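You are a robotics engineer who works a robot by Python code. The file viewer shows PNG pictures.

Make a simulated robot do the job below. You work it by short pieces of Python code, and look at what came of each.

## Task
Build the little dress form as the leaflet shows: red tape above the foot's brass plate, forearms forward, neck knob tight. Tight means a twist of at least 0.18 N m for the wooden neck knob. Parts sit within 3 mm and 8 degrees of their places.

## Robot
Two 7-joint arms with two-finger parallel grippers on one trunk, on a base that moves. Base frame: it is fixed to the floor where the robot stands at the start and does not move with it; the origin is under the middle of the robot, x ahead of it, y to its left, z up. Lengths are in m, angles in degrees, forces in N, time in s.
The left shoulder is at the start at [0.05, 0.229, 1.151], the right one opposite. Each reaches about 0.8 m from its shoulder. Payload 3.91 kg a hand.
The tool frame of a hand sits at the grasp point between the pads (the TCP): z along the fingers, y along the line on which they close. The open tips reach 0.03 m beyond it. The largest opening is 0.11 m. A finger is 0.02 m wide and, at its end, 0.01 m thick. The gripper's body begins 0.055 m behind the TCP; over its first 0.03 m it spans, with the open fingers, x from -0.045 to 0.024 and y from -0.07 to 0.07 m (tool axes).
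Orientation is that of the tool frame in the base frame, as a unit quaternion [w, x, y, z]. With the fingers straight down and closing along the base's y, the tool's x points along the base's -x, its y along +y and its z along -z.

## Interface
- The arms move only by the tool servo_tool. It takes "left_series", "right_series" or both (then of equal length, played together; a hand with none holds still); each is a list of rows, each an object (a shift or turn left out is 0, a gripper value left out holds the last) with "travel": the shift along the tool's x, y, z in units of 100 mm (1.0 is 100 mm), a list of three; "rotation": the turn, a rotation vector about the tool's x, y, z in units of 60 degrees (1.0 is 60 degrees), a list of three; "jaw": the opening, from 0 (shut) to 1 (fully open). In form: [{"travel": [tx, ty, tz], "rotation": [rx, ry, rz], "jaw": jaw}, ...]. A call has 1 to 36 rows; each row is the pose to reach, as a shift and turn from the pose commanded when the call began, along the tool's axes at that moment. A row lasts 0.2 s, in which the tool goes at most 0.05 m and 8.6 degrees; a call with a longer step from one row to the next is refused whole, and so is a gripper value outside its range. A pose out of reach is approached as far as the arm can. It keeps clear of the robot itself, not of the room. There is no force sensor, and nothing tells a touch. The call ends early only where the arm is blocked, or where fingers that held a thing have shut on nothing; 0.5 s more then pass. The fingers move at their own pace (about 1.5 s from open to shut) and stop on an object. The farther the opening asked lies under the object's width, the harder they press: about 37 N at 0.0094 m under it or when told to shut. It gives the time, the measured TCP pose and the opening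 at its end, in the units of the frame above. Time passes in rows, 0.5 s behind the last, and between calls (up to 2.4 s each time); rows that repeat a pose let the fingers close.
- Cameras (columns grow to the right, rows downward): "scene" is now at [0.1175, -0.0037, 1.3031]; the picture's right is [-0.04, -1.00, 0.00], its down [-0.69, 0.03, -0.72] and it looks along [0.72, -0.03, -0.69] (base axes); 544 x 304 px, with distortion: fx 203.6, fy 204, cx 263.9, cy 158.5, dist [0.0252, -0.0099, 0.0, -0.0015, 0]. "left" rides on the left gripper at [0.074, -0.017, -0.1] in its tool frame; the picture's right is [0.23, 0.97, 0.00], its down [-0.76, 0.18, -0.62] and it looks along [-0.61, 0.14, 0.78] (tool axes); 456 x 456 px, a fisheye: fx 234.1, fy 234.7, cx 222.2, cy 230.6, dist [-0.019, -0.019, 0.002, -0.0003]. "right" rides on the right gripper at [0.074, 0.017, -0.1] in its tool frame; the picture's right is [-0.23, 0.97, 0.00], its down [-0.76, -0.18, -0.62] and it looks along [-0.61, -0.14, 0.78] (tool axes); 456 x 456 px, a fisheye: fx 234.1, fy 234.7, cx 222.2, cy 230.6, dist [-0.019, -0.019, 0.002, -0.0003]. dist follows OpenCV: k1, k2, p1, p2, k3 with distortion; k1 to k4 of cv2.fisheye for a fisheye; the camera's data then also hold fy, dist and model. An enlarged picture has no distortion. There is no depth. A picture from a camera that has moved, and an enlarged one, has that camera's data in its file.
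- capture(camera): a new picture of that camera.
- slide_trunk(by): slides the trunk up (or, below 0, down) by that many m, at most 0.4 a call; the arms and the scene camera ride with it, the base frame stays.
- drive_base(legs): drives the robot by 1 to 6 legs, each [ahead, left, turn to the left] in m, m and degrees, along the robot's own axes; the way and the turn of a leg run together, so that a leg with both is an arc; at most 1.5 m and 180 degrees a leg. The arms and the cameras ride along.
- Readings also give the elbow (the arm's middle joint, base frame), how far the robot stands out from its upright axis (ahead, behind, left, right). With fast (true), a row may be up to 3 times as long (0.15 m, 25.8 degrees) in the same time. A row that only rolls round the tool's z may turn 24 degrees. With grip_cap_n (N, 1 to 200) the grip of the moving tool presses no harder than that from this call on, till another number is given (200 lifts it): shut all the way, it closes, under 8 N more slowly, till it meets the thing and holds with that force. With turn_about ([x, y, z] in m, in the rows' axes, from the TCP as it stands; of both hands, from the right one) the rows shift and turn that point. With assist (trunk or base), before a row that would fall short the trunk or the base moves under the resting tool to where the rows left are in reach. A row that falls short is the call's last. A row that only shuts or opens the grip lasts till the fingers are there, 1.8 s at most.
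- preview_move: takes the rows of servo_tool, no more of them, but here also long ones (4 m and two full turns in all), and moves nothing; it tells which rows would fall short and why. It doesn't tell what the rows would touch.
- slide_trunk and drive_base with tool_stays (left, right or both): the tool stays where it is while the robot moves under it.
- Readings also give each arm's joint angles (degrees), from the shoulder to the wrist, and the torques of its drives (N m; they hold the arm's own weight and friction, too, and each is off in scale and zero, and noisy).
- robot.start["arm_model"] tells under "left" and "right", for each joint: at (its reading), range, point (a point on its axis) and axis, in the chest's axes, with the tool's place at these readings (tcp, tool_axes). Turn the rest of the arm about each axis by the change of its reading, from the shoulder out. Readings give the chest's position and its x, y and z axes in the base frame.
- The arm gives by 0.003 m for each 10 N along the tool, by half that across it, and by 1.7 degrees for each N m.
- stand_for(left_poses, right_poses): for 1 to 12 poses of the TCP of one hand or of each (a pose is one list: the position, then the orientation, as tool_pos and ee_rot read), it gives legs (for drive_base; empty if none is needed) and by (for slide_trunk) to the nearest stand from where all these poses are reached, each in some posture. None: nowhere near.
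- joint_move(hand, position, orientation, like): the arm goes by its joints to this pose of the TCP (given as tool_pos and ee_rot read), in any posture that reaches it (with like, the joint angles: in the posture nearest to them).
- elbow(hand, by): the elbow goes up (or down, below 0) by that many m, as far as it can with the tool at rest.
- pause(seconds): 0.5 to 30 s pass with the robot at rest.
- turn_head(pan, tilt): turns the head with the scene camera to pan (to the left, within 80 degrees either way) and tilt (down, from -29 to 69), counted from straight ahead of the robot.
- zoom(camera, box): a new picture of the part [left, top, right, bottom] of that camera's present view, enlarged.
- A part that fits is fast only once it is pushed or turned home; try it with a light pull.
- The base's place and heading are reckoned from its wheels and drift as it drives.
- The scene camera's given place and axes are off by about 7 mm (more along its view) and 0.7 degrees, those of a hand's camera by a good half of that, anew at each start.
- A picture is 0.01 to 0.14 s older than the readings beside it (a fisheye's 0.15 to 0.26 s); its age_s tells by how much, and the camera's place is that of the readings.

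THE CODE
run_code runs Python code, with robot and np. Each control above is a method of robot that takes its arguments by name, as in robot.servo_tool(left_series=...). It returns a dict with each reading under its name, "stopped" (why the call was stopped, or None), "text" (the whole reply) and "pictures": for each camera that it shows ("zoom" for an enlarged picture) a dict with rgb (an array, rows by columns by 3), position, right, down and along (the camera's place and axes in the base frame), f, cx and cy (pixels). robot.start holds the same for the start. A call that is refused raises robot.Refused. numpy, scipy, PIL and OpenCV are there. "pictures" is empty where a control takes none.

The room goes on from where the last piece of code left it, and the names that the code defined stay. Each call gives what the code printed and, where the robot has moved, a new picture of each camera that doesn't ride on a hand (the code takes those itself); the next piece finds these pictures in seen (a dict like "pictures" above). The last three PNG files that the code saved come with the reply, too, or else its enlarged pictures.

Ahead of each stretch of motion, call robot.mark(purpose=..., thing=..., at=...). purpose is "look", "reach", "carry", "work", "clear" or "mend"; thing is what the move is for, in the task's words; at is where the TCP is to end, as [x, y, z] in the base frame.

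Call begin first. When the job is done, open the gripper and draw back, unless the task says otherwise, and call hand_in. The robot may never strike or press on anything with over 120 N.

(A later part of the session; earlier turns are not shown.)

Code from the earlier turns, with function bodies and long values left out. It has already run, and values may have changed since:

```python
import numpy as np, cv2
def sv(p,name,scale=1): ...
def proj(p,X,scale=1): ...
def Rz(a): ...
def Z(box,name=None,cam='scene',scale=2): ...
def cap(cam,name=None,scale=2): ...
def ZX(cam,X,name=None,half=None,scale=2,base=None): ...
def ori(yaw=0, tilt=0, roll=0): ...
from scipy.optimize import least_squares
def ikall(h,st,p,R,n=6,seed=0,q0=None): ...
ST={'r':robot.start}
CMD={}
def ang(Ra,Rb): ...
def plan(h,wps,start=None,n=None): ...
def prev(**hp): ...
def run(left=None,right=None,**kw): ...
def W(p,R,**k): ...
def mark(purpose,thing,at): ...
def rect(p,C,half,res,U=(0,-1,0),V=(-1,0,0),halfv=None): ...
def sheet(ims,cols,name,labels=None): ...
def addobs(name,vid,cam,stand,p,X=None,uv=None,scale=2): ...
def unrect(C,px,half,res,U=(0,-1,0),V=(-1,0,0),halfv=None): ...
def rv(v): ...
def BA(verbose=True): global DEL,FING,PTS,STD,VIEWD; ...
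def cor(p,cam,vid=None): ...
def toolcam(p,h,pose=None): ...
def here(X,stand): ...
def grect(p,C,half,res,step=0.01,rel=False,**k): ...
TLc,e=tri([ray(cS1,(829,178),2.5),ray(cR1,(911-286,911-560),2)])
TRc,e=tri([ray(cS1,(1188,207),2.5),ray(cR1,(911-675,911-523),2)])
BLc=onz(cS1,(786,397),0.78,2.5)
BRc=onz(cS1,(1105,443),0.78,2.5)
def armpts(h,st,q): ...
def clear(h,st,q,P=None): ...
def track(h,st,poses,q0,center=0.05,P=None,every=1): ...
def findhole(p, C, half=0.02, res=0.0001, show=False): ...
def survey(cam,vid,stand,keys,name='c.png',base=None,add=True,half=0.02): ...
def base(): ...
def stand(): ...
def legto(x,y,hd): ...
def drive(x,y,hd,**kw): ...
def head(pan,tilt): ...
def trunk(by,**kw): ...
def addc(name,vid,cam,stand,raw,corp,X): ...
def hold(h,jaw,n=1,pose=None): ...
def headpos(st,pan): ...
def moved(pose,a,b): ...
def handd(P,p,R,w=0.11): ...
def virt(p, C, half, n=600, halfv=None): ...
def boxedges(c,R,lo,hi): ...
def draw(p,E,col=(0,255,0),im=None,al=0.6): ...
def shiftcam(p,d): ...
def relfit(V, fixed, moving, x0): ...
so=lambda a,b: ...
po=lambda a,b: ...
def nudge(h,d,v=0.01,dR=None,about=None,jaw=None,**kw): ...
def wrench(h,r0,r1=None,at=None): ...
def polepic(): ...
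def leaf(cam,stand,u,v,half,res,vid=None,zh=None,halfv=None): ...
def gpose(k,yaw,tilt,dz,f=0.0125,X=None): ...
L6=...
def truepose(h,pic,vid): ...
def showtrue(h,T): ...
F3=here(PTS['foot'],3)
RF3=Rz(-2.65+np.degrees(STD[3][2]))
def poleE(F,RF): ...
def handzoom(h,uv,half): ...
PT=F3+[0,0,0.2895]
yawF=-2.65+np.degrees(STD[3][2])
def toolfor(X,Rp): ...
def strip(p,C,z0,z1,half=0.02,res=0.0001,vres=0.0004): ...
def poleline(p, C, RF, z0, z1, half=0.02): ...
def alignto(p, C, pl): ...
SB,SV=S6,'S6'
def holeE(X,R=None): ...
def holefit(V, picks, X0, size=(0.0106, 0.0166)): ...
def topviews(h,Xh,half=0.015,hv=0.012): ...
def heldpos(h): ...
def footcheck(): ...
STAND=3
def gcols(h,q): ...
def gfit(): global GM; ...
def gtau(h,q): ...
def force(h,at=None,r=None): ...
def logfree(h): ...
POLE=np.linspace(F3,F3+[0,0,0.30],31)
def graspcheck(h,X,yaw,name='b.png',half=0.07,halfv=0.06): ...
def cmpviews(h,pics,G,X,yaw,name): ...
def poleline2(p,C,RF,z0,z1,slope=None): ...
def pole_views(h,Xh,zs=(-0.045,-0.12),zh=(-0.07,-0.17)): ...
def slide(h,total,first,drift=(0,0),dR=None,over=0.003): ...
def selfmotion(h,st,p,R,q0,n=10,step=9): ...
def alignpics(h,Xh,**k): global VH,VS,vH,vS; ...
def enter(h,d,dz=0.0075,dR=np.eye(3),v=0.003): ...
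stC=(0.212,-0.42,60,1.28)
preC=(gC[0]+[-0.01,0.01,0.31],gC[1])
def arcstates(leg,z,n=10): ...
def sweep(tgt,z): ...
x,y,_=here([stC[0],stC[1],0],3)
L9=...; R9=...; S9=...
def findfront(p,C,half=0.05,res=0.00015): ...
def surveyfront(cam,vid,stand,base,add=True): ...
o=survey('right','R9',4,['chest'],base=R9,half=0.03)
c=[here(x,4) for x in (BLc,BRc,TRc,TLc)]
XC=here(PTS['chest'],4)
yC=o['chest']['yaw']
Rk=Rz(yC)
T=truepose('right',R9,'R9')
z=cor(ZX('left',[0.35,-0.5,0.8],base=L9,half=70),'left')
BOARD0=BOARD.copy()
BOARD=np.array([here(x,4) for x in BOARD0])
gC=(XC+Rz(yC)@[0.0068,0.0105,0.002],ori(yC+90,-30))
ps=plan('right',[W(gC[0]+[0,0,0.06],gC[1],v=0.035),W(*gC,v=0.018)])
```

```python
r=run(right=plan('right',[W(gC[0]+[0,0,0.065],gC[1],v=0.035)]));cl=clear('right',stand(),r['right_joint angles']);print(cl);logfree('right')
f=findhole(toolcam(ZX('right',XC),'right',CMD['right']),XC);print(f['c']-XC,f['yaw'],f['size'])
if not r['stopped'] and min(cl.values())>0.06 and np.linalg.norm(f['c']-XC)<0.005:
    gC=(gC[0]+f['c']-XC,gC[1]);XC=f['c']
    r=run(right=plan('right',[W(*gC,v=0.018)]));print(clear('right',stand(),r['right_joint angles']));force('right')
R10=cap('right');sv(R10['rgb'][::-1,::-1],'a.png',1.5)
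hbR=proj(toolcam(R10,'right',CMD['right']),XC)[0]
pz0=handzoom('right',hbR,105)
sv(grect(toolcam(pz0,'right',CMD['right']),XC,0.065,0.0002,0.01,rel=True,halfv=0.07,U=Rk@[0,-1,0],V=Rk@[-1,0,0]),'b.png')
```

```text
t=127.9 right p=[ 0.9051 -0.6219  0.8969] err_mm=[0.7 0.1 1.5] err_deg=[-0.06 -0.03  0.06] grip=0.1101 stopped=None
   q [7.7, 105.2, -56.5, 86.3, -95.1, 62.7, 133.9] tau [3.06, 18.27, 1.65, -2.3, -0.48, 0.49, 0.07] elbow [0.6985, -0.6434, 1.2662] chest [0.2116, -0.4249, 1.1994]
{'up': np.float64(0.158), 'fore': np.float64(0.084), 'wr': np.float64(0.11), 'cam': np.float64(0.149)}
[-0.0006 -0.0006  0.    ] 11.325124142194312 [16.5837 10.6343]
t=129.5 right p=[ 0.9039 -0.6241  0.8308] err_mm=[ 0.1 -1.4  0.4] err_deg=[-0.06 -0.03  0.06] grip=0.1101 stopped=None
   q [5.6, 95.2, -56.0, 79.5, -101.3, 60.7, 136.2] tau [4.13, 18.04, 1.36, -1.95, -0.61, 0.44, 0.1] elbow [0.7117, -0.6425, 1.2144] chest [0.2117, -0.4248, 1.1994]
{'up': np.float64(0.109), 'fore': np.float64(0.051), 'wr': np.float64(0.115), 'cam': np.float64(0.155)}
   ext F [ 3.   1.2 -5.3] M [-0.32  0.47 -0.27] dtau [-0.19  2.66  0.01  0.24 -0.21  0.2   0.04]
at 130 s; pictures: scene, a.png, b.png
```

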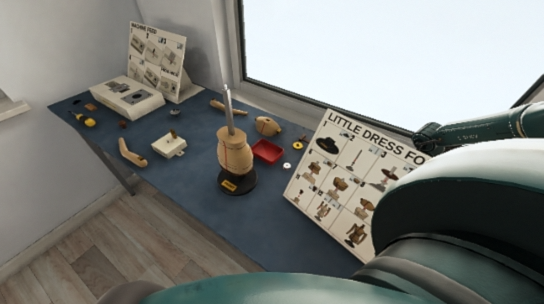

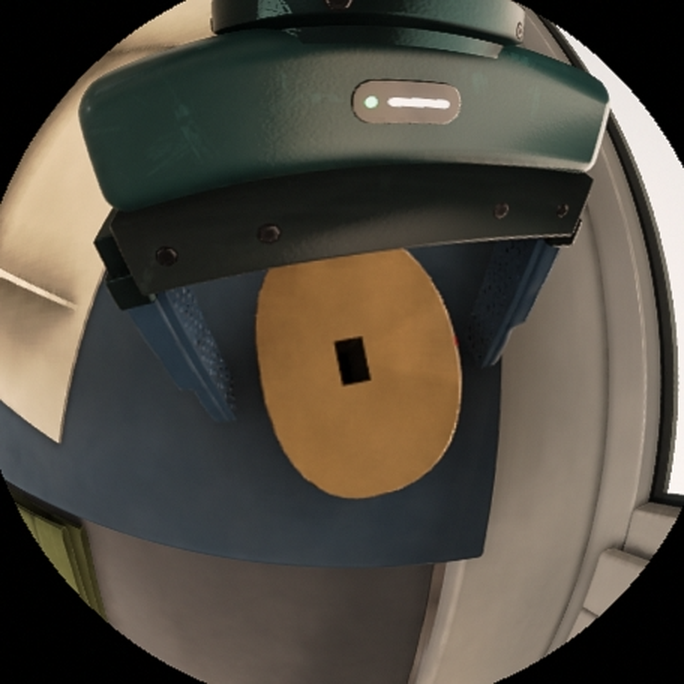

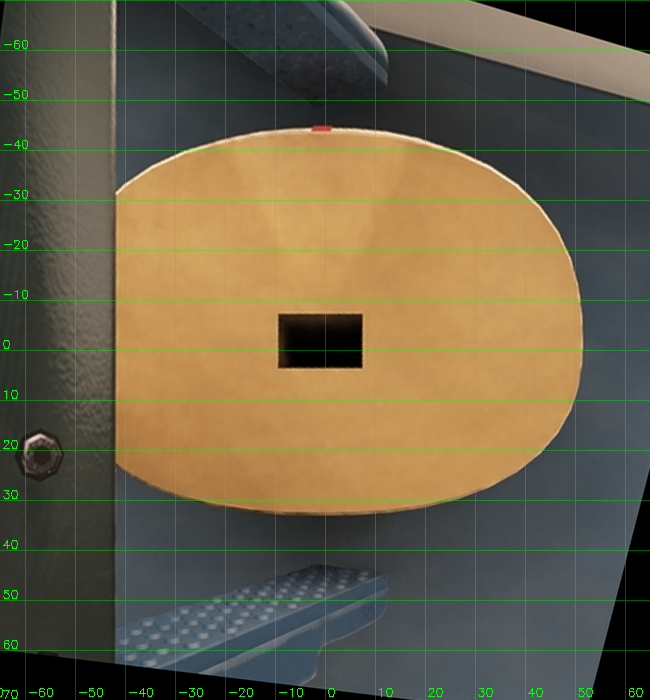

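```python
logfree('right');gfit()
p,R=CMD['right'];p2=p+Rk@[0.0018,0.001,0]
r=run(right=[(p2,R,0.097),(p2,R,0)]);CMD['right']=(p,R);G=CMD['right'];force('right')
pz1=handzoom('right',hbR,105);ph1=handzoom('right',hbR,38)
f=findhole(toolcam(ph1,'right',G),XC);print(f['c']-XC,f['yaw'],f['size'])
def gam(im,g=0.5): return (255*(np.asarray(im)/255.)**g).astype(np.uint8)
sheet([grect(toolcam(pz1,'right',G),XC,0.06,0.0002,0.01,rel=True,halfv=0.06,U=Rk@[0,-1,0],V=Rk@[-1,0,0]),gam(rect(toolcam(ph1,'right',G),XC,0.012,0.00004,U=Rk@[0,-1,0],V=Rk@[-1,0,0]))],2,'b.png');0
```

```text
masses [2.7058 0.6323 1.2838] rms 0.9193051746995728
t=130.8 right p=[ 0.9056 -0.6232  0.8304] err_mm=[ 0.2 -1.9  0. ] err_deg=[-0.09 -0.01  0.15] grip=0.083 stopped=None
   q [5.8, 94.9, -55.8, 79.1, -101.4, 61.0, 136.0] tau [4.03, 18.43, 1.36, -1.95, -0.59, 0.32, 0.1] elbow [0.7097, -0.6429, 1.2107] chest [0.2116, -0.4249, 1.1994]
   ext F [ 0.1 -0.1 -0.1] M [ 0.02  0.15 -0.05] dtau [-0.01  0.22  0.06  0.07 -0.11 -0.07  0.03]
[0.0001 0.0003 0.    ] 11.401446204768746 [16.9316 10.8857]
at 131 s; pictures: scene, b.png
```

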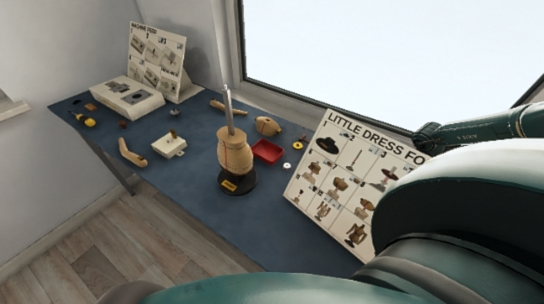

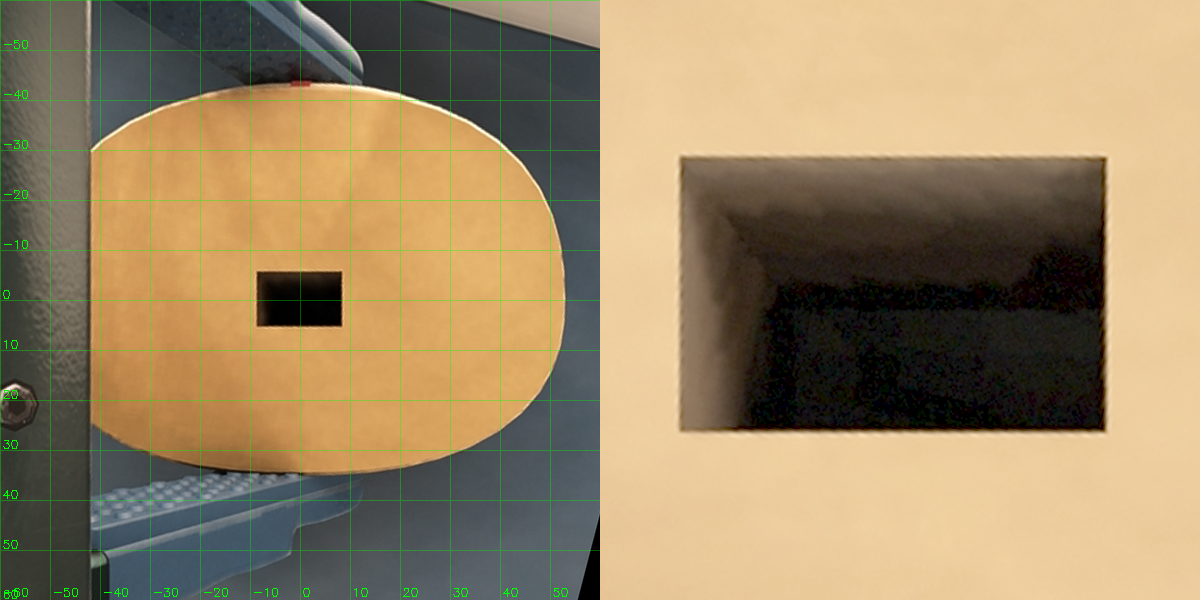

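```python
def setstand(k,sb,sv_):
    global STAND,SB,SV,F3,PT,yawF,RF3,POLE,BOARD
    STAND,SB,SV=k,sb,sv_;F3=here(PTS['foot'],k);PT=F3+[0,0,0.2895];yawF=-2.65+np.degrees(STD[k][2]);RF3=Rz(yawF);POLE=np.linspace(F3,F3+[0,0,0.30],31);BOARD=np.array([here(x,k) for x in BOARD0])
setstand(4,S9,'S9');fc=footcheck()
Xg=f['c']+[0,0,0.002]+Rk@[-0.0003,-0.0001,0];HO=(G[1].T@(Xg-G[0]),G[1].T@Rz(11.4));HT=0.05
CMD['right']=(G[0]+[0.001,0,-0.001],G[1])
tp=toolfor(PT+[0,0,HT+0.018],Rz(yawF+180));print(tp[0],ang(tp[1],ori(266,-30)))
ps=plan('right',[W(G[0]+[0,0,0.06],G[1],v=0.025),W(G[0]+[-0.01,0.02,0.30],G[1],r=0.07),W([0.78,-0.36,1.19],ori(185,-30),r=0.08),W(tp[0]+[0,0,0.012],tp[1],r=0.01),W(*tp,v=0.007)])
qs=track('right',stand(),ps,ST['r']['right_joint angles'],every=3,center=0.002)
pv=prev(right=ps)
if 'every row' in pv['text']:
    mark('carry','chest slice',tp[0]);r=run(right=ps);force('right',HO[0])
pz2=handzoom('right',hbR,105);ph2=handzoom('right',hbR,38)
Xh=PT+[0,0,HT+0.018];vS=cor(ZX('scene',Xh-[0,0,0.03],base=SB,half=60),'scene',SV)
sheet([grect(toolcam(pz2,'right',G),XC,0.06,0.0002,0.01,rel=True,halfv=0.06,U=Rk@[0,-1,0],V=Rk@[-1,0,0]),gam(rect(toolcam(ph2,'right',G),XC,0.012,0.00004,U=Rk@[0,-1,0],V=Rk@[-1,0,0]))]+fc,2,'b.png')
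sv(draw(virt(vS,Xh-[0,0,0.035],0.08,1000,0.07),holeE(Xh)+boxedges(PT,RF3,(-.005,-.008,-.1),(.005,.008,0))),'a.png')
```

```text
[ 0.626  -0.0728  1.1826] 0.08597022626924057
0 [ 0.9046 -0.6227  0.8397] [   6.   96.  -56.   80. -101.   62.  135.] err 0.0 0.0 el [ 0.71 -0.64  1.22] clr 0.056
3 [ 0.9025 -0.62    0.9217] [  8. 109. -55.  88. -93.  64. 133.] err 0.0 0.0 el [ 0.69 -0.65  1.28] clr 0.097
6 [ 0.8973 -0.6098  1.045 ] [ 14. 123. -51.  94. -83.  74. 125.] err 0.0 0.0 el [ 0.65 -0.65  1.35] clr 0.142
9 [ 0.8748 -0.5622  1.1379] [ 18. 133. -41. 102. -80.  80. 115.] err 0.0 0.0 el [ 0.61 -0.66  1.4 ] clr 0.173
12 [ 0.8434 -0.4952  1.1568] [ 21. 135. -33. 114. -82.  78. 106.] err 0.0 0.0 el [ 0.6  -0.66  1.4 ] clr 0.165
15 [ 0.8121 -0.4284  1.1732] [ 23. 134. -23. 121. -83.  76.  95.] err 0.0 0.0 el [ 0.6  -0.67  1.4 ] clr 0.172
18 [ 0.778  -0.3583  1.1862] [ 19. 130. -10. 124. -82.  74.  83.] err 0.0 0.0 el [ 0.62 -0.66  1.39] clr 0.188
21 [ 0.7374 -0.2806  1.1913] [  7. 128.   7. 124. -79.  69.  71.] err 0.0 0.0 el [ 0.64 -0.62  1.39] clr 0.205
24 [ 0.6938 -0.1992  1.1926] [ -9. 131.  23. 120. -75.  60.  56.] err 0.0 0.0 el [ 0.66 -0.57  1.4 ] clr 0.225
27 [ 0.6501 -0.1178  1.1939] [-25. 136.  37. 111. -67.  53.  35.] err 0.0 0.0 el [ 0.67 -0.5   1.4 ] clr 0.252
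30 [ 0.626  -0.0728  1.1855] [-34. 140.  44. 104. -63.  51.  22.] err 0.0 0.0 el [ 0.67 -0.46  1.4 ] clr 0.251
31 [ 0.626  -0.0728  1.1826] [-34. 140.  44. 104. -63.  50.  22.] err 0.0 0.0 el [ 0.67 -0.46  1.39] clr 0.25
{'right': 32} every row is in reach
t=137.5 right p=[ 0.6287 -0.0694  1.1841] err_mm=[2.7 3.4 1.5] err_deg=[-0.23  0.15 -0.07] grip=0.083 stopped=None
   q [-36.7, 138.9, 46.7, 103.8, -65.2, 52.4, 23.2] tau [14.12, 3.49, 2.94, -3.55, -0.44, -0.92, 0.08] elbow [0.6811, -0.4549, 1.3858] chest [0.2111, -0.4254, 1.2007]
   ext F [-0.2  3.1 -0.8] M [-0.7   0.01 -0.03] dtau [ 1.58 -0.89 -0.07  0.27 -0.14 -0.33  0.01]
at 138 s; pictures: scene, b.png, a.png
```

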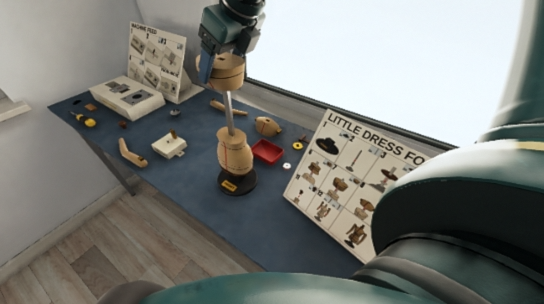

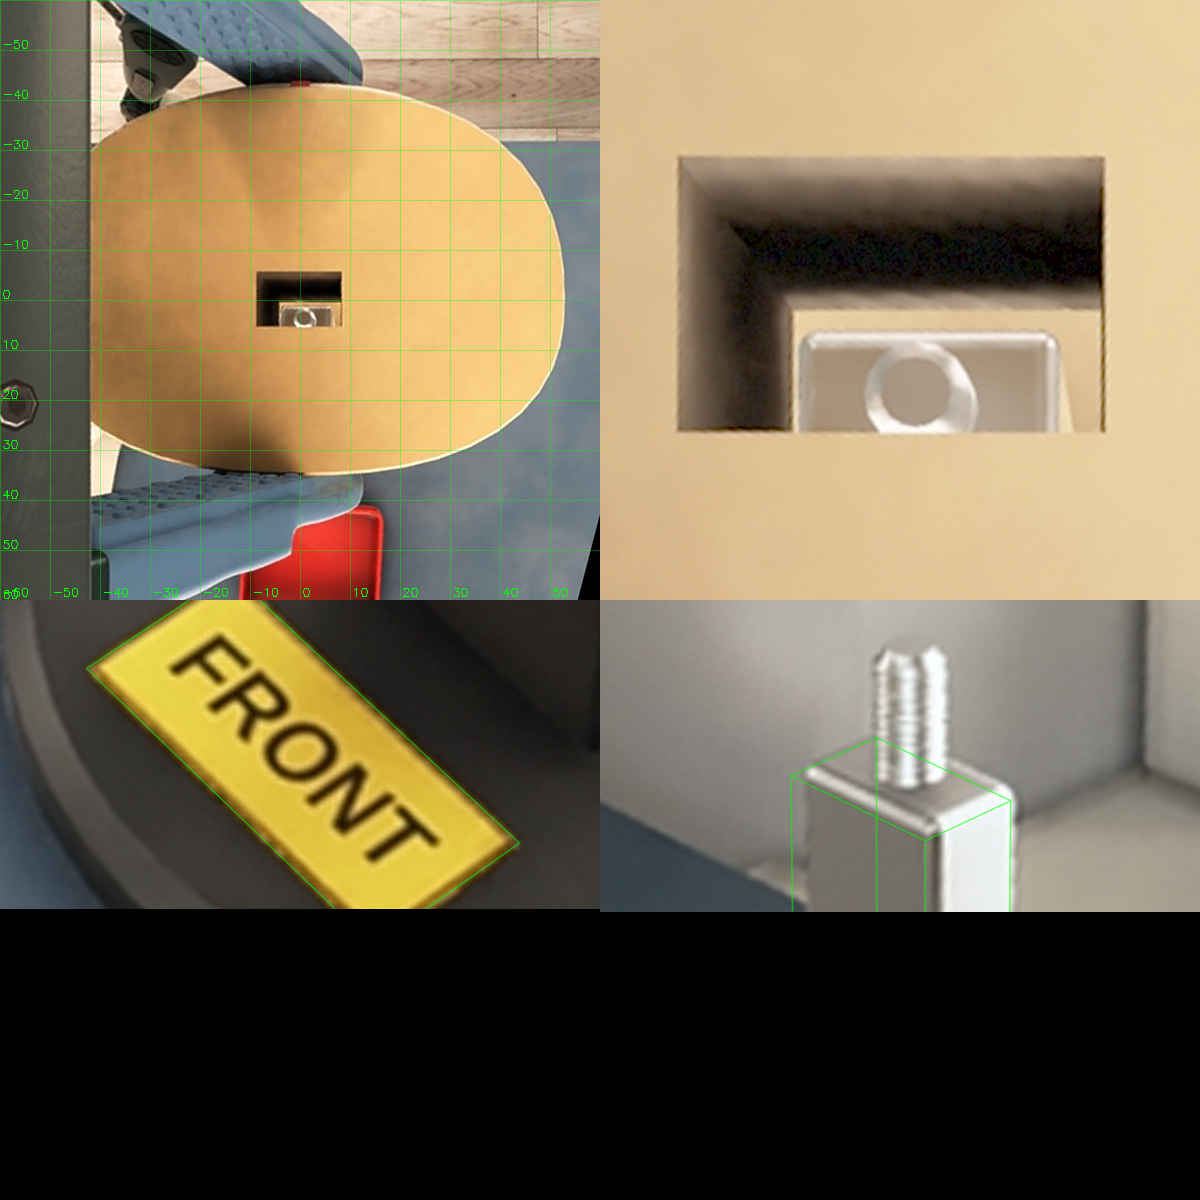

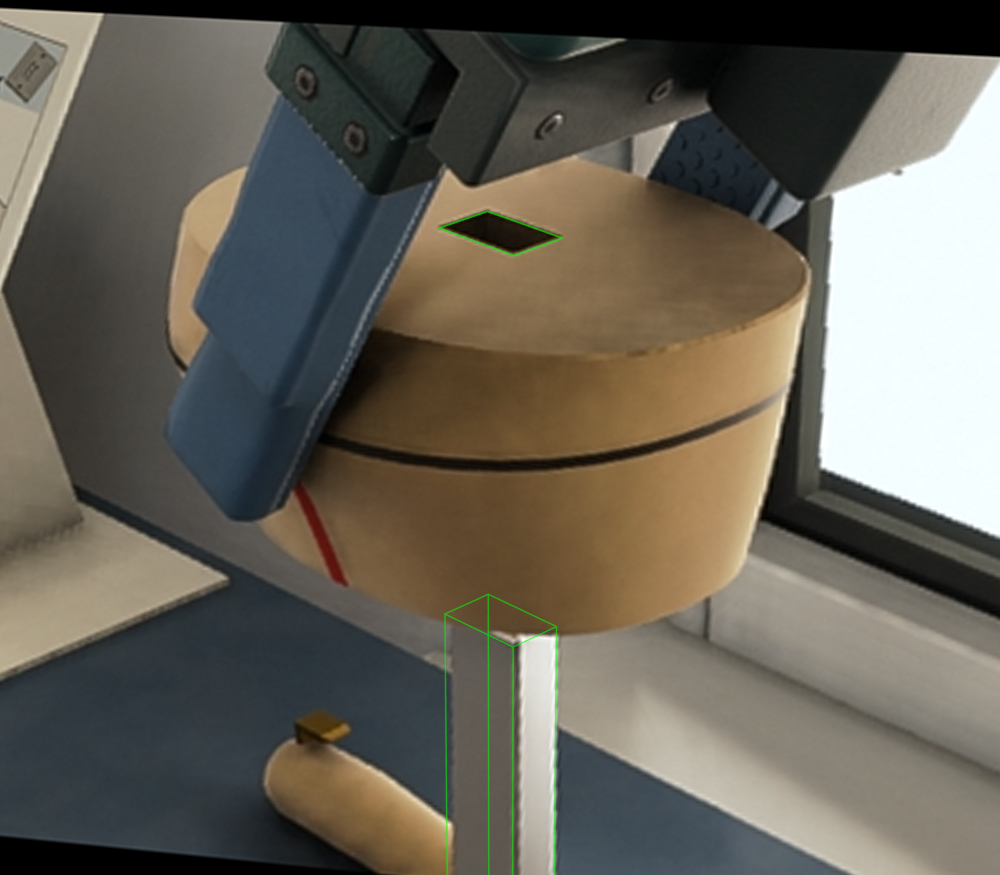

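```python
logfree('right');gfit()
tc=toolcam(ph2,'right',G);U_,V_=Rk@[0,-1,0],Rk@[-1,0,0]
def deep(px,dz):
    P=unrect(XC,px,0.012,0.00004,U=U_,V=V_);o=tc['position'];return Rz(-11.4)@(o+(P-o)*(Xg[2]-dz-o[2])/(P[2]-o[2])-Xg)*1e3
print('top',deep((78,156),0),deep((505,433),0),'bottom',deep((193,310),HT),'pole',deep((200,331),HT+0.0175),deep((462,332),HT+0.0175),'stud',deep((317,391),HT+0.0055))
```

```text
masses [2.6488 0.6124 1.3521] rms 0.9879214694179711
top [5.5176 8.4801 0.    ] [-5.3745 -8.3456  0.    ] bottom [  5.3636   8.471  -50.    ] pole [  6.1647   9.6315 -67.5   ] [  6.1196  -6.1696 -67.5   ] stud [  1.4364   1.9474 -55.5   ]
at 138 s; pictures: none, as the robot has not moved
```

```python
d=Rz(yawF+180)@[0.00125,0.0017,0]
Fx=enter('right',d,dz=0.022)
ph3=handzoom('right',hbR,38)
if abs(Fx[2])<3:
    total=0.2895-0.158-0.0045
    mark('carry','chest slice',CMD['right'][0]-[0,0,total])
    slide('right',total,0.05,over=0.004)
Xe=F3+[0,0,0.158+HT];vS=cor(ZX('scene',Xe,base=SB,half=70),'scene',SV)
sv(draw(virt(vS,Xe,0.1,1000,0.09),holeE(Xe)+boxedges(PT,RF3,(-.005,-.008,-.01),(.005,.008,0))),'a.png')
sv(gam(rect(toolcam(ph3,'right',G),XC,0.012,0.00004,U=U_,V=V_)),'b.png')
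z=cor(ZX('left',Xe-[0,0,0.03],half=38),'left');sv(virt(z,Xe-[0,0,0.03],0.09,800),'c.png')
```

```text
t=139.2 right p=[ 0.6249 -0.0744  1.1617] err_mm=[0.3 0.  1.1] err_deg=[-0.31  0.12 -0.25] grip=0.083 stopped=None
   q [-37.4, 138.7, 44.7, 106.4, -67.8, 49.2, 25.6] tau [13.04, 4.45, 3.01, -3.94, -0.23, -0.84, 0.02] elbow [0.6827, -0.4546, 1.3865] chest [0.2111, -0.4253, 1.2007]
   ext F [-0.1 -1.5 -0.1] M [ 0.15 -0.13 -0.11] dtau [ 0.05  0.37  0.   -0.27  0.1  -0.16 -0.05]
t=140.8 right p=[ 0.6261 -0.0716  1.1101] err_mm=[ 1.5  2.8 -0.5] err_deg=[-0.23  0.2  -0.23] grip=0.083 stopped=None
   q [-43.9, 137.2, 44.7, 109.5, -77.5, 44.9, 31.5] tau [14.57, 4.13, 3.02, -3.14, -0.45, -0.85, 0.12] elbow [0.6957, -0.4436, 1.3628] chest [0.2108, -0.4254, 1.2019]
   ext F [ 0.3  0.2 -0.7] M [-0.18  0.09  0.1 ] dtau [ 1.12  0.31 -0.16 -0.05 -0.09 -0.2   0.05]
t=142.8 right p=[ 0.6257 -0.0735  1.0342] err_mm=[1.1 0.9 4.6] err_deg=[ 0.25 -0.04 -0.04] grip=0.083 stopped=None
   q [-51.0, 139.4, 38.9, 111.5, -91.4, 34.7, 42.1] tau [11.31, 2.83, 1.09, -1.75, -0.27, -0.26, 0.11] elbow [0.7055, -0.4187, 1.346] chest [0.2115, -0.4254, 1.2]
   ext F [-0.7 -0.3  6.2] M [-0.23 -0.01 -0.01] dtau [-2.81 -0.35 -1.9   0.67  0.1   0.32  0.04]
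at 143 s; pictures: scene, a.png, b.png, c.png
```

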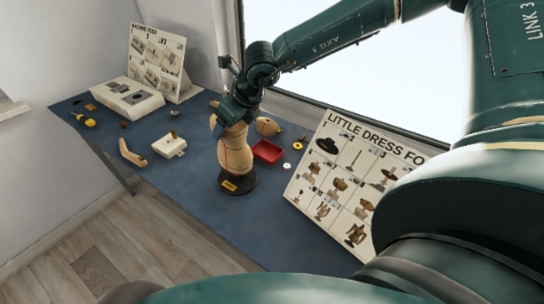

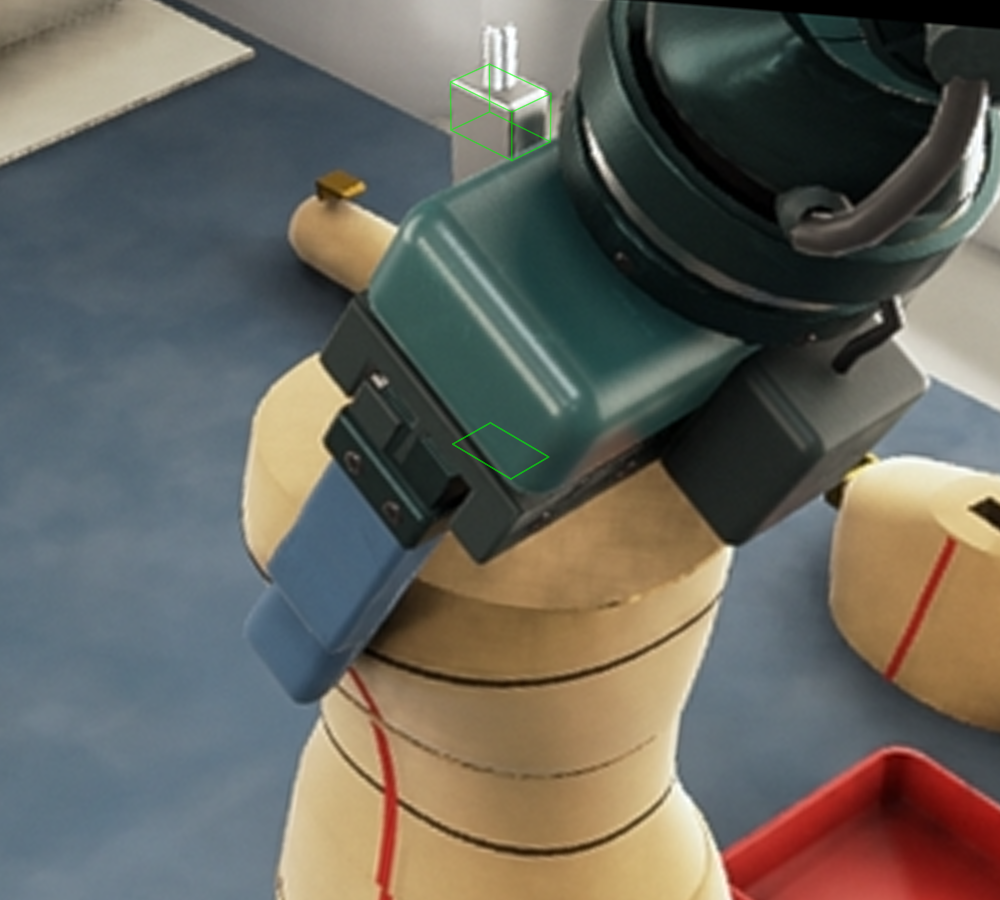

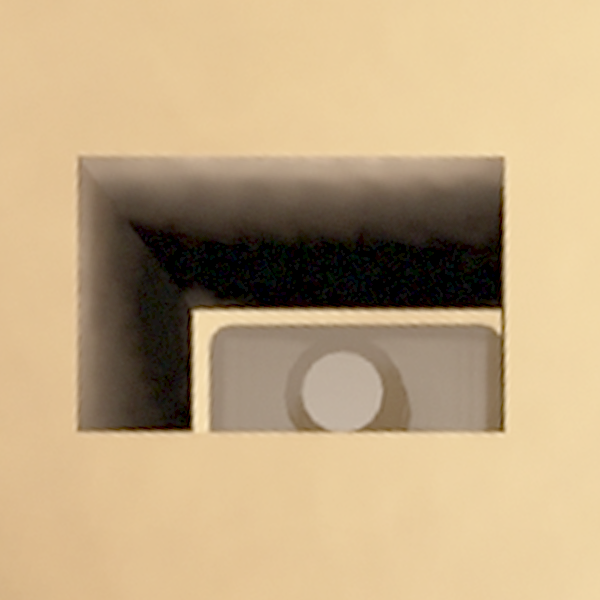

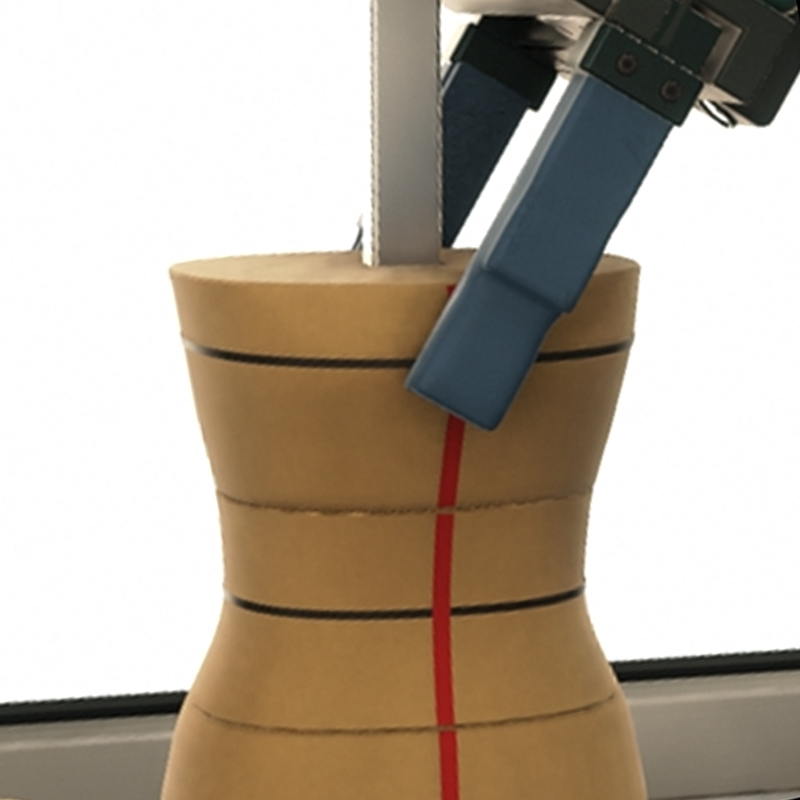

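```python
POLEw=np.linspace(PTS['foot'],PTS['foot']+[0,0,0.30],31);BOARD=BOARD0
def rolled(g,X,yaw,roll):
    A=rv(Rz(yaw)@[0,1,0]*np.radians(roll));return X+A@(g[0]-X),A@g[1]
for st5 in [(0.243,-0.04,-35,1.15),(0.243,-0.04,-35,1.17)]:
  print(st5)
  Xs=PTS['sh']
  for nm,g in dict(sh=rolled(gpose('sh',-100.2,34,-0.007),Xs-[0,0,0.04],-10.2,8),top=gpose('foot',-92.6,34,0.35),bottom=gpose('foot',-92.6,34,0.25),washer=gpose('washer',-144.7,0,0.022),washer2=gpose('washer',-54.7,0,0.022),
      knob=(np.array([0.585,0.525,0.82]),ori(0,0)),knobtop=(np.array([0.623,-0.048,1.175]),ori(-60,0))).items():
    for m,q,el in ikall('left',st5,*g,n=1,q0=[60,70,-70,75,95,-70,-30]): print(nm,round(m),q,el,min(clear('left',st5,q,np.r_[POLEw,BOARD0]).values()))
  for nm,g in dict(neck=gpose('neck',204.7,-20,0.012,f=-0.006),top=gpose('foot',177.4,-20,0.35,f=-0.006),steady=(PTS['foot']+[0,-0.01,0.19],ori(-92.6,-70))).items():
    for m,q,el in ikall('right',st5,*g,n=1,q0=[50,70,-60,90,-90,60,0]): print(nm,round(m),q,el,min(clear('right',st5,q,np.r_[POLEw,BOARD0]).values()))
setstand(4,S9,'S9')
preN=gpose('neck',204.7,-20,0.26,f=-0.006);w=moved(preN,(0.243,-0.04,-35,1.15),stand());print(w[0])
```

```text
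(0.243, -0.04, -35, 1.15)
sh 33 [ 50.  52. -47.  48. 102. -82. -80.] [0.68 0.22 1.03] 0.168
top 12 [ 96.  79. -51. 132. 121. -87.   5.] [0.65 0.32 1.17] 0.106
washer 36 [ 70.  31. -80.  52.  77. -79. -89.] [0.71 0.08 1.06] 0.083
washer2 35 [ 70.  34. -80.  59.  76. -80.   5.] [0.71 0.1  1.06] 0.095
knob 13 [  69.  134. -121.   89.  111.  -46.  -23.] [0.39 0.42 1.21] 0.207
knobtop 10 [ 131.   55.  -92.  119.  126. -105.   44.] [0.68 0.23 1.28] 0.108
neck 46 [ 56.  61. -74.  98. -99.  61. -27.] [ 0.12 -0.55  1.06] 0.108
top 8 [131. -15. -87.  79. -67.  80.  65.] [ 0.39 -0.3   1.34] 0.105
steady 27 [ 66.   4. -75.  88. -60.  54. -58.] [ 0.38 -0.42  1.03] 0.047
(0.243, -0.04, -35, 1.17)
sh 34 [ 49.  50. -46.  44. 100. -81. -83.] [0.68 0.21 1.04] 0.165
top 9 [ 90.  81. -49. 135. 119. -84.   4.] [0.64 0.33 1.18] 0.103
washer 37 [ 68.  29. -78.  49.  75. -78. -90.] [0.71 0.08 1.07] 0.076
washer2 37 [ 67.  32. -79.  56.  75. -78.   4.] [0.71 0.1  1.07] 0.089
knob 14 [  73.  133. -124.   88.  109.  -45.  -22.] [0.39 0.42 1.22] 0.21
knobtop 12 [ 128.   56.  -92.  122.  124. -103.   44.] [0.68 0.24 1.29] 0.105
neck 48 [  54.   60.  -74.   96. -100.   58.  -28.] [ 0.12 -0.55  1.07] 0.109
top 7 [129. -16. -88.  82. -70.  79.  67.] [ 0.4  -0.3   1.36] 0.1
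steady 27 [ 64.   4. -75.  87. -61.  54. -61.] [ 0.38 -0.42  1.04] 0.049
[ 0.6879 -0.1555  1.1161]
at 143 s; pictures: none, as the robot has not moved
```

```python
st5=(0.252,0.01,-27,1.15)
for nm,g in dict(sh=rolled(gpose('sh',-100.2,34,-0.007),PTS['sh']-[0,0,0.04],-10.2,7),bottom=gpose('foot',-92.6,34,0.25)).items(): print(nm,ikall('left',st5,*g,n=1,q0=[60,70,-70,75,95,-70,-30]))
p,R=CMD['right'];p1=p+[0,0,0.004]
ps=[(p1,R,0.11)]*2+plan('right',[W(p1+[-0.004,-0.07,0.035],R,r=0.03),W([0.63,-0.22,1.17],ori(290,-20),jaw=0.075)],start=(p1,R))
pv=prev(right=ps)
ok='every row' in pv['text']
if ok:
    mark('clear','chest slice',ps[-1][0]);r=run(right=ps);logfree('right');ok=not r['stopped']
    Xe=F3+[0,0,0.158+HT];vS=cor(ZX('scene',Xe,base=SB,half=60),'scene',SV)
    sv(draw(virt(vS,Xe+[0,0,0.01],0.08,900,0.08),holeE(Xe)+boxedges(PT,RF3,(-.005,-.008,-.01),(.005,.008,0))),'a.png')
if ok:
    mark('reach','shoulder piece',here(PTS['sh'],4));r=trunk(-0.05);ok=not r['stopped']
x,y,_=here([st5[0],st5[1],0],4)
if ok and sweep((x-0.003,y,st5[2]-1),ST['r']['chest position'][2])>0.03:
    r=drive(x-0.003,y,st5[2]-1);head(24,40)
    S10=cap('scene');L10=cap('left');sv(L10['rgb'][::-1,::-1],'b.png',1.5);R10=cap('right');STD[5]=STD[4]
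    o=survey('scene','S10',5,['sh','washer','neck'],base=S10,half=0.035);f=surveyfront('scene','S10',5,S10)
    o=survey('left','L10',5,['sh','washer'],base=L10,half=0.035);o=survey('right','R10',5,['neck'],base=R10,half=0.035)
    BA(1)
```

```text
sh [(34.17559104399068, array([ 60.,  34., -53.,  38.,  95., -81., -79.]), array([0.68, 0.23, 1.03]))]
bottom [(9.012456389847529, array([ 85.,  62., -65., 135.,  99., -72.,   8.]), array([0.66, 0.36, 1.15]))]
{'right': 9} every row is in reach
t=145.1 right p=[ 0.6311 -0.2207  1.1694] err_mm=[ 1.1 -0.7 -0.6] err_deg=[0.01 0.07 0.27] grip=0.0746 stopped=None
   q [-22.5, 114.4, 41.7, 120.0, -60.1, 72.8, -6.4] tau [7.65, 8.96, 2.58, -2.92, 0.08, -0.48, 0.07] elbow [0.7103, -0.5743, 1.3287] chest [0.2123, -0.4255, 1.2026]
trunk [0.2125, -0.4259, 1.1539] None
t=146.3 left p=[0.1585 0.126  1.0237] err_mm=[-2.2  2.   3.9] err_deg=[-0.02 -0.08 -0.03] grip=0.1096 stopped=None
   q [69.0, 78.3, -64.5, 98.2, 125.1, -71.2, -61.3] tau [8.97, 4.18, 5.71, 0.87, 0.71, 0.53, 0.04] elbow [-0.1812, -0.0536, 1.133] chest [0.2125, -0.4259, 1.1539]
t=146.3 right p=[ 0.6314 -0.2199  1.1195] err_mm=[ 1.2  0.5 -1.8] err_deg=[ 0.03 -0.09  0.25] grip=0.0746 stopped=None
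   q [-22.7, 114.4, 42.0, 120.0, -60.1, 73.0, -6.2] tau [7.73, 7.78, 2.47, -2.65, -0.18, -0.7, 0.11] elbow [0.7087, -0.5766, 1.2765] chest [0.2125, -0.4259, 1.1539]
[ 0.21 -0.42 59.8   1.15] [0.16 0.13 1.03] 0.441 [ 0.63 -0.22  1.12] 0.088
[ 0.18 -0.38 51.02  1.15] [0.22 0.17 1.03] 0.405 [ 0.63 -0.25  1.12] 0.108
[ 0.17 -0.34 42.24  1.15] [0.28 0.2  1.03] 0.368 [ 0.63 -0.27  1.12] 0.105
[ 0.15 -0.29 33.46  1.15] [0.35 0.22 1.03] 0.331 [ 0.62 -0.3   1.12] 0.107
[ 0.15 -0.25 24.68  1.15] [0.42 0.23 1.03] 0.293 [ 0.61 -0.32  1.12] 0.112
[ 0.15 -0.2  15.9   1.15] [0.5  0.23 1.03] 0.256 [ 0.59 -0.35  1.12] 0.12
[ 0.16 -0.15  7.12  1.15] [0.57 0.22 1.03] 0.222 [ 0.58 -0.36  1.12] 0.131
[ 0.18 -0.11 -1.66  1.15] [0.64 0.2  1.03] 0.193 [ 0.55 -0.38  1.12] 0.146
[  0.2   -0.07 -10.44   1.15] [0.7  0.17 1.03] 0.17 [ 0.53 -0.39  1.12] 0.163
[  0.23  -0.03 -19.22   1.15] [0.76 0.13 1.03] 0.157 [ 0.51 -0.4   1.12] 0.182
[  0.26   0.   -28.     1.15] [0.81 0.08 1.03] 0.155 [ 0.48 -0.41  1.12] 0.203
leg [0.18356253716961834, 0.43914009367398177, -87.8] -> [  0.265   -0.0012 -26.9   ] None
t=150.6 left p=[0.8123 0.0775 1.0224] err_mm=[2.5 0.7 4. ] err_deg=[-0.02 -0.01  0.09] grip=0.1096 stopped=None
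   q [68.9, 78.2, -64.5, 98.2, 125.1, -71.1, -61.4] tau [8.98, 4.88, 6.02, 1.05, 0.76, 0.5, 0.06] elbow [0.6171, 0.41, 1.1294] chest [0.2631, -0.0018, 1.1524]
t=150.6 right p=[ 0.4898 -0.4126  1.1218] err_mm=[ 1.1 -3.6  2. ] err_deg=[-0.18 -0.    0.13] grip=0.0746 stopped=None
   q [-22.7, 114.3, 42.0, 120.0, -60.1, 72.9, -6.2] tau [8.25, 8.92, 2.57, -2.98, -0.02, -0.55, 0.09] elbow [0.136, -0.5063, 1.275] chest [0.2631, -0.0018, 1.1524]
head [23.9, 40.0]
sh [ 0.9298 -0.0034  0.8267] d [ 2.5 11.4  0. ] yaw -11.2 [16.7 10.7] 0.07 True
washer [ 0.8703 -0.1977  0.7882] d [-20.3 -22.    0. ] yaw -89.3 [29.2 25.7] 2.54 False
neck [ 0.4759 -0.5471  0.8061] d [0. 0. 0.] yaw -90.0 [69.9 69.9] 0.0 False
front d [2.7 7.2 0. ] -3.21 [51.7 21.8] 0.1
sh [ 0.9299 -0.005   0.8267] d [2.6 9.8 0. ] yaw -11.0 [16.8 10.8] 0.05 True
washer [ 0.895  -0.1666  0.7882] d [4.5 9.1 0. ] yaw -55.3 [16.9 10.8] 0.04 True
neck [ 0.4852 -0.5415  0.8061] d [9.4 5.6 0. ] yaw 24.0 [16.7 10.7] 0.06 True
scene [-0.  -2.9 -0.4] [-0.87  0.22 -0.61] +- [1.2 1.1 1.1] [0.1  0.1  0.09]
left [-0.8  2.8  2. ] [-0.07  0.37  0.2 ] +- [0.4 0.5 0.8] [0.14 0.13 0.1 ]
right [ 4.2 -4.1 -4.7] [ 0.24 -0.05  0.18] +- [0.5 0.6 0.8] [0.15 0.14 0.11]
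finger [-0.2089  0.8377 -0.1131] cost 28.391890852958074 max fing 1.2 {0: array([-0.,  0.,  0.]), 1: array([0.29, 1.11, 0.42]), 2: array([ 4.95, -8.1 , -0.42]), 3: array([ 5.14, -3.1 , -0.17]), 4: array([ 10.83, -14.86,  -1.32]), 5: array([13.55, -7.39, -0.61])}
big []
at 152 s; pictures: scene, a.png, b.png, c.png
```

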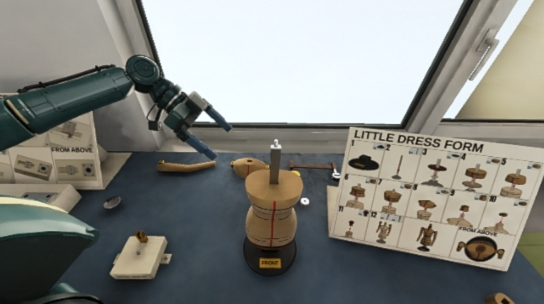

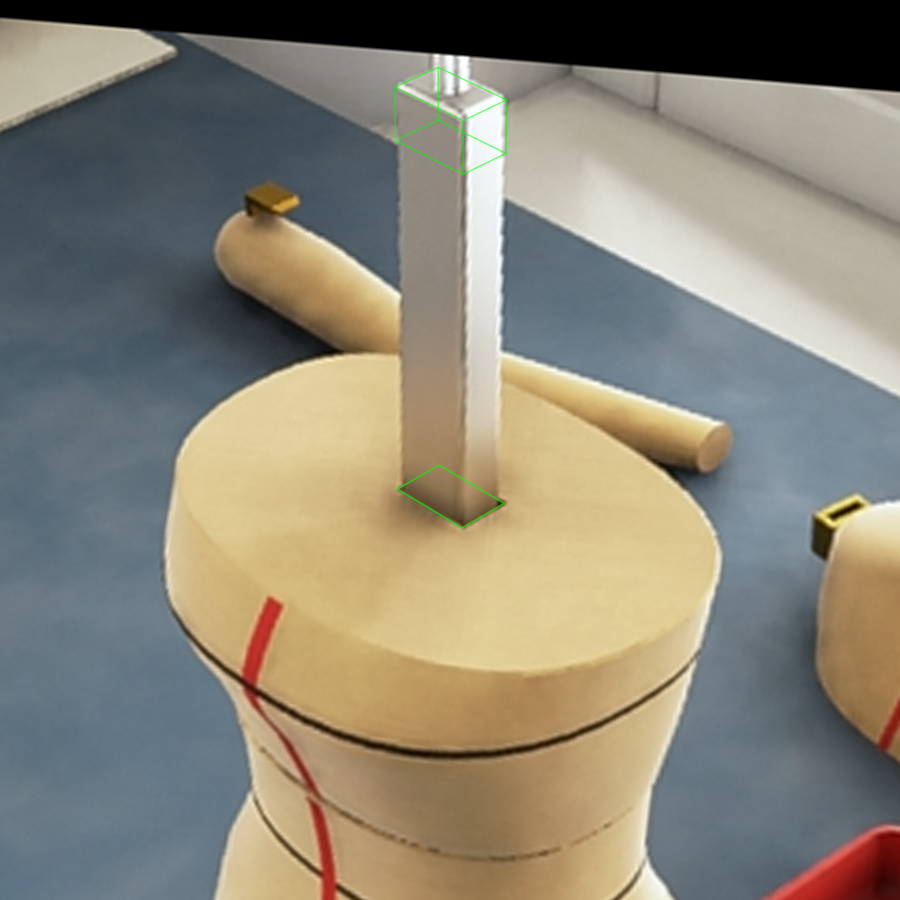

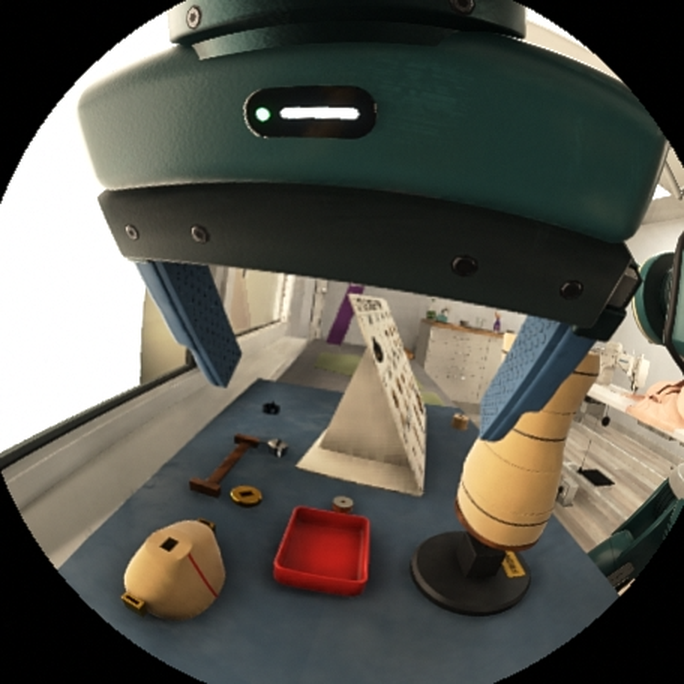

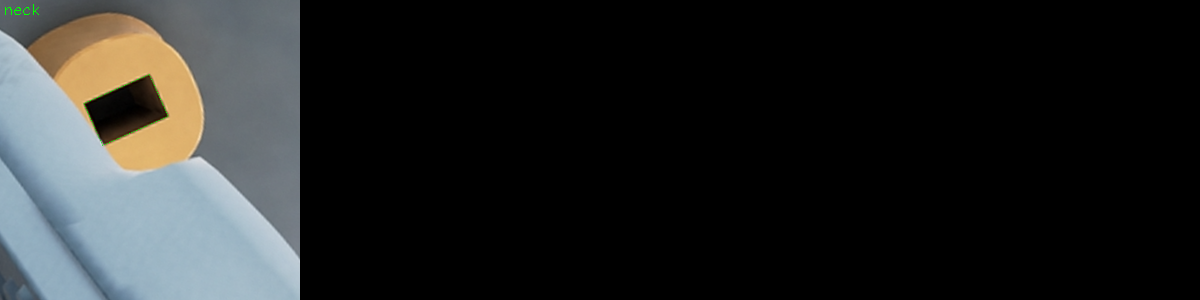

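```python
setstand(5,S10,'S10')
T=truepose('left',L10,'L10');showtrue('left',T);CMD['left']=T
T=truepose('right',R10,'R10');showtrue('right',T);CMD['right']=T
XS=here(PTS['sh'],5);yS=-11.1;Rk=Rz(yS)
z=cor(ZX('left',XS-[0,0,0.02],base=L10,half=45),'left','L10')
a=grect(z,XS,0.055,0.0002,0.01,rel=True,U=Rk@[-1,0,0],V=(0,0,-1))
X3=here(PTS['sh'],3);b=grect(cor(L6,'left','L6'),X3,0.055,0.0002,0.01,rel=True,U=Rz(-10.7)@[-1,0,0],V=(0,0,-1))
c=grect(z,XS-[0,0,0.03],0.075,0.00027,0.01,rel=True,U=Rk@[0,-1,0],V=Rk@[-1,0,0])
sheet([a,b,c],3,'a.png');sheet(footcheck(),2,'b.png');0
```

```text
true-cmd mm [2.5 1.7 5.4] deg [-0.02  0.12  0.11]
true-cmd mm [ 0.3 -1.8  0.6] deg [-0.14  0.13  0.08]
at 152 s; pictures: a.png, b.png
```

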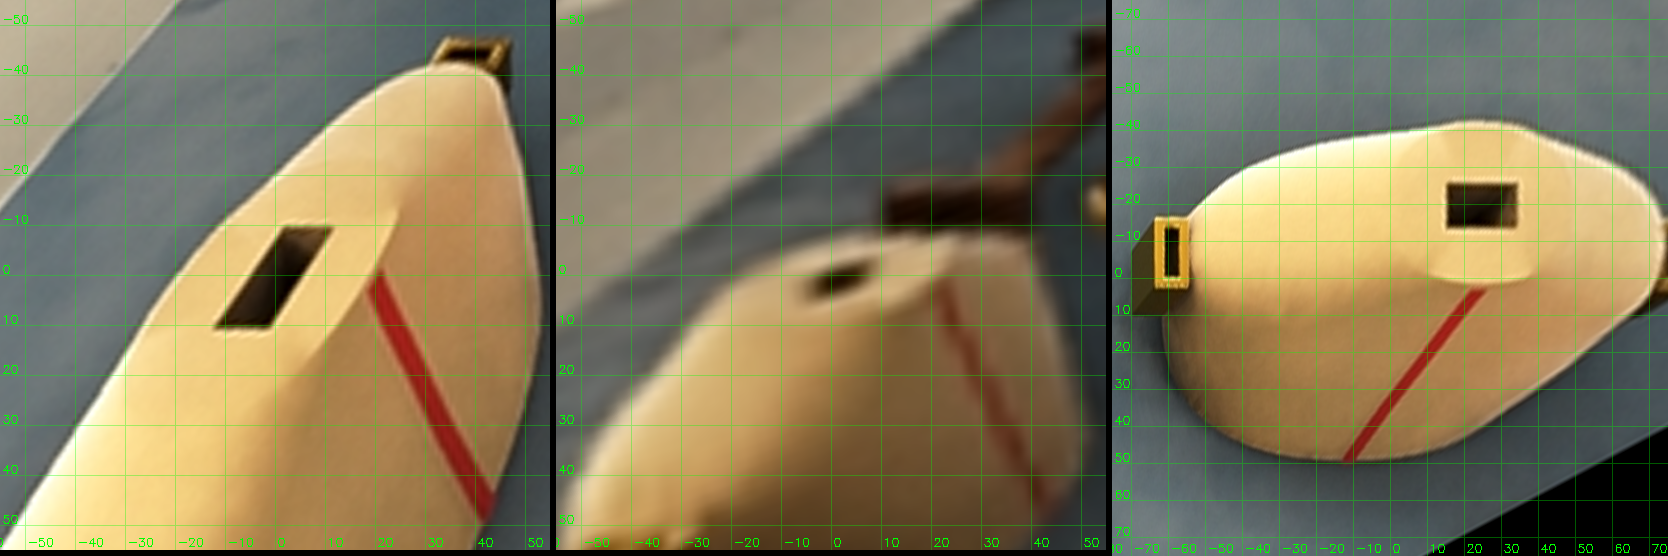

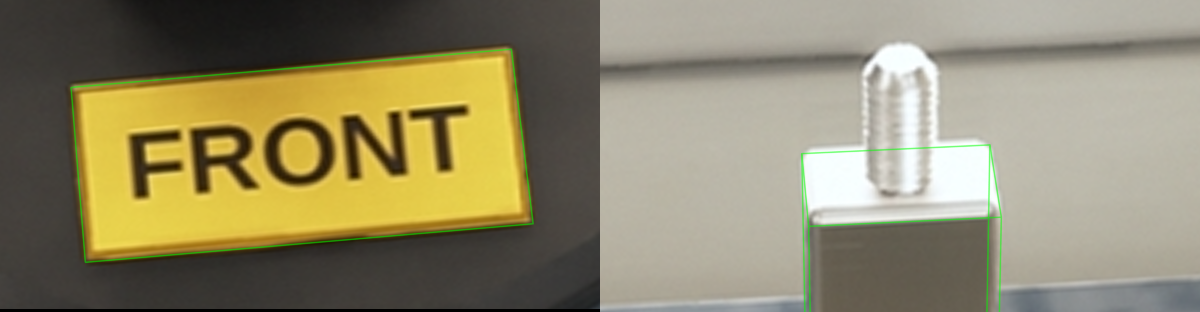

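```python
Rg=rv(Rk@[0,1,0]*np.radians(7))@ori(yS-90,38)
cm=XS+[0,0,-0.048+0.0105]+Rk@[0,0.001,0]
g=(cm-Rg@[0.01,0,0.03],Rg);print(g[0],Rg[:,2],[(g[0]+Rg@[0.01,s*0.056,0.03]) for s in (1,-1)])
ps=plan('left',[W(g[0]+[0,0,0.07],Rg,r=0.03,jaw=0.093),W(*g,v=0.018,jaw=0.093)])
qs=track('left',stand(),ps,ST['r']['left_joint angles'],every=4,center=0.002,P=POLE)
pv=prev(left=ps)
if 'every row' in pv['text']:
    mark('reach','shoulder piece',g[0]);r=run(left=ps);force('left')
    b=cap('left');q=toolcam(ZX('left',XS-[0,0,0.02],base=b,half=95),'left',CMD['left']);sv(b['rgb'][::-1,::-1],'a.png',1.5)
    sv(draw(virt(q,XS-[0,0,0.02],0.06,1000,0.045),holeE(XS,Rk)),'b.png')
```

```text
[0.9352 0.007  0.8191] [-0.2128 -0.5857 -0.7821] [array([ 0.9842, -0.0134,  0.7827]), array([0.8751, 0.008 , 0.7963])]
0 [0.8234 0.0722 1.0117] [ 69.  75. -65.  95. 124. -71. -61.] err 0.0 0.0 el [0.63 0.4  1.13] clr 0.237
4 [0.9233 0.0139 0.9009] [ 69.  47. -71.  54. 115. -78. -72.] err 0.0 0.0 el [0.7  0.27 1.08] clr 0.233
8 [0.9352 0.007  0.8266] [ 66.  36. -71.  36. 115. -77. -84.] err 0.0 0.0 el [0.7  0.22 1.05] clr 0.205
9 [0.9352 0.007  0.8191] [ 65.  35. -71.  34. 115. -76. -85.] err 0.0 0.0 el [0.7  0.22 1.05] clr 0.202
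{'left': 10} every row is in reach
t=154.6 left p=[0.9363 0.0068 0.8193] err_mm=[ 1.1 -0.2  0.2] err_deg=[-0.24  0.07 -0.42] grip=0.0931 stopped=None
   q [65.1, 35.0, -69.9, 32.3, 114.5, -77.4, -85.8] tau [16.43, 4.26, 3.05, 2.25, 0.68, 0.09, 0.12] elbow [0.7045, 0.2149, 1.0443] chest [0.2634, -0.0017, 1.1526]
   ext F [-0.  -0.2 -0.2] M [-0.15  0.07 -0.06] dtau [ 0.13  0.41 -0.27  0.12 -0.14  0.07  0.04]
at 155 s; pictures: scene, a.png, b.png
```

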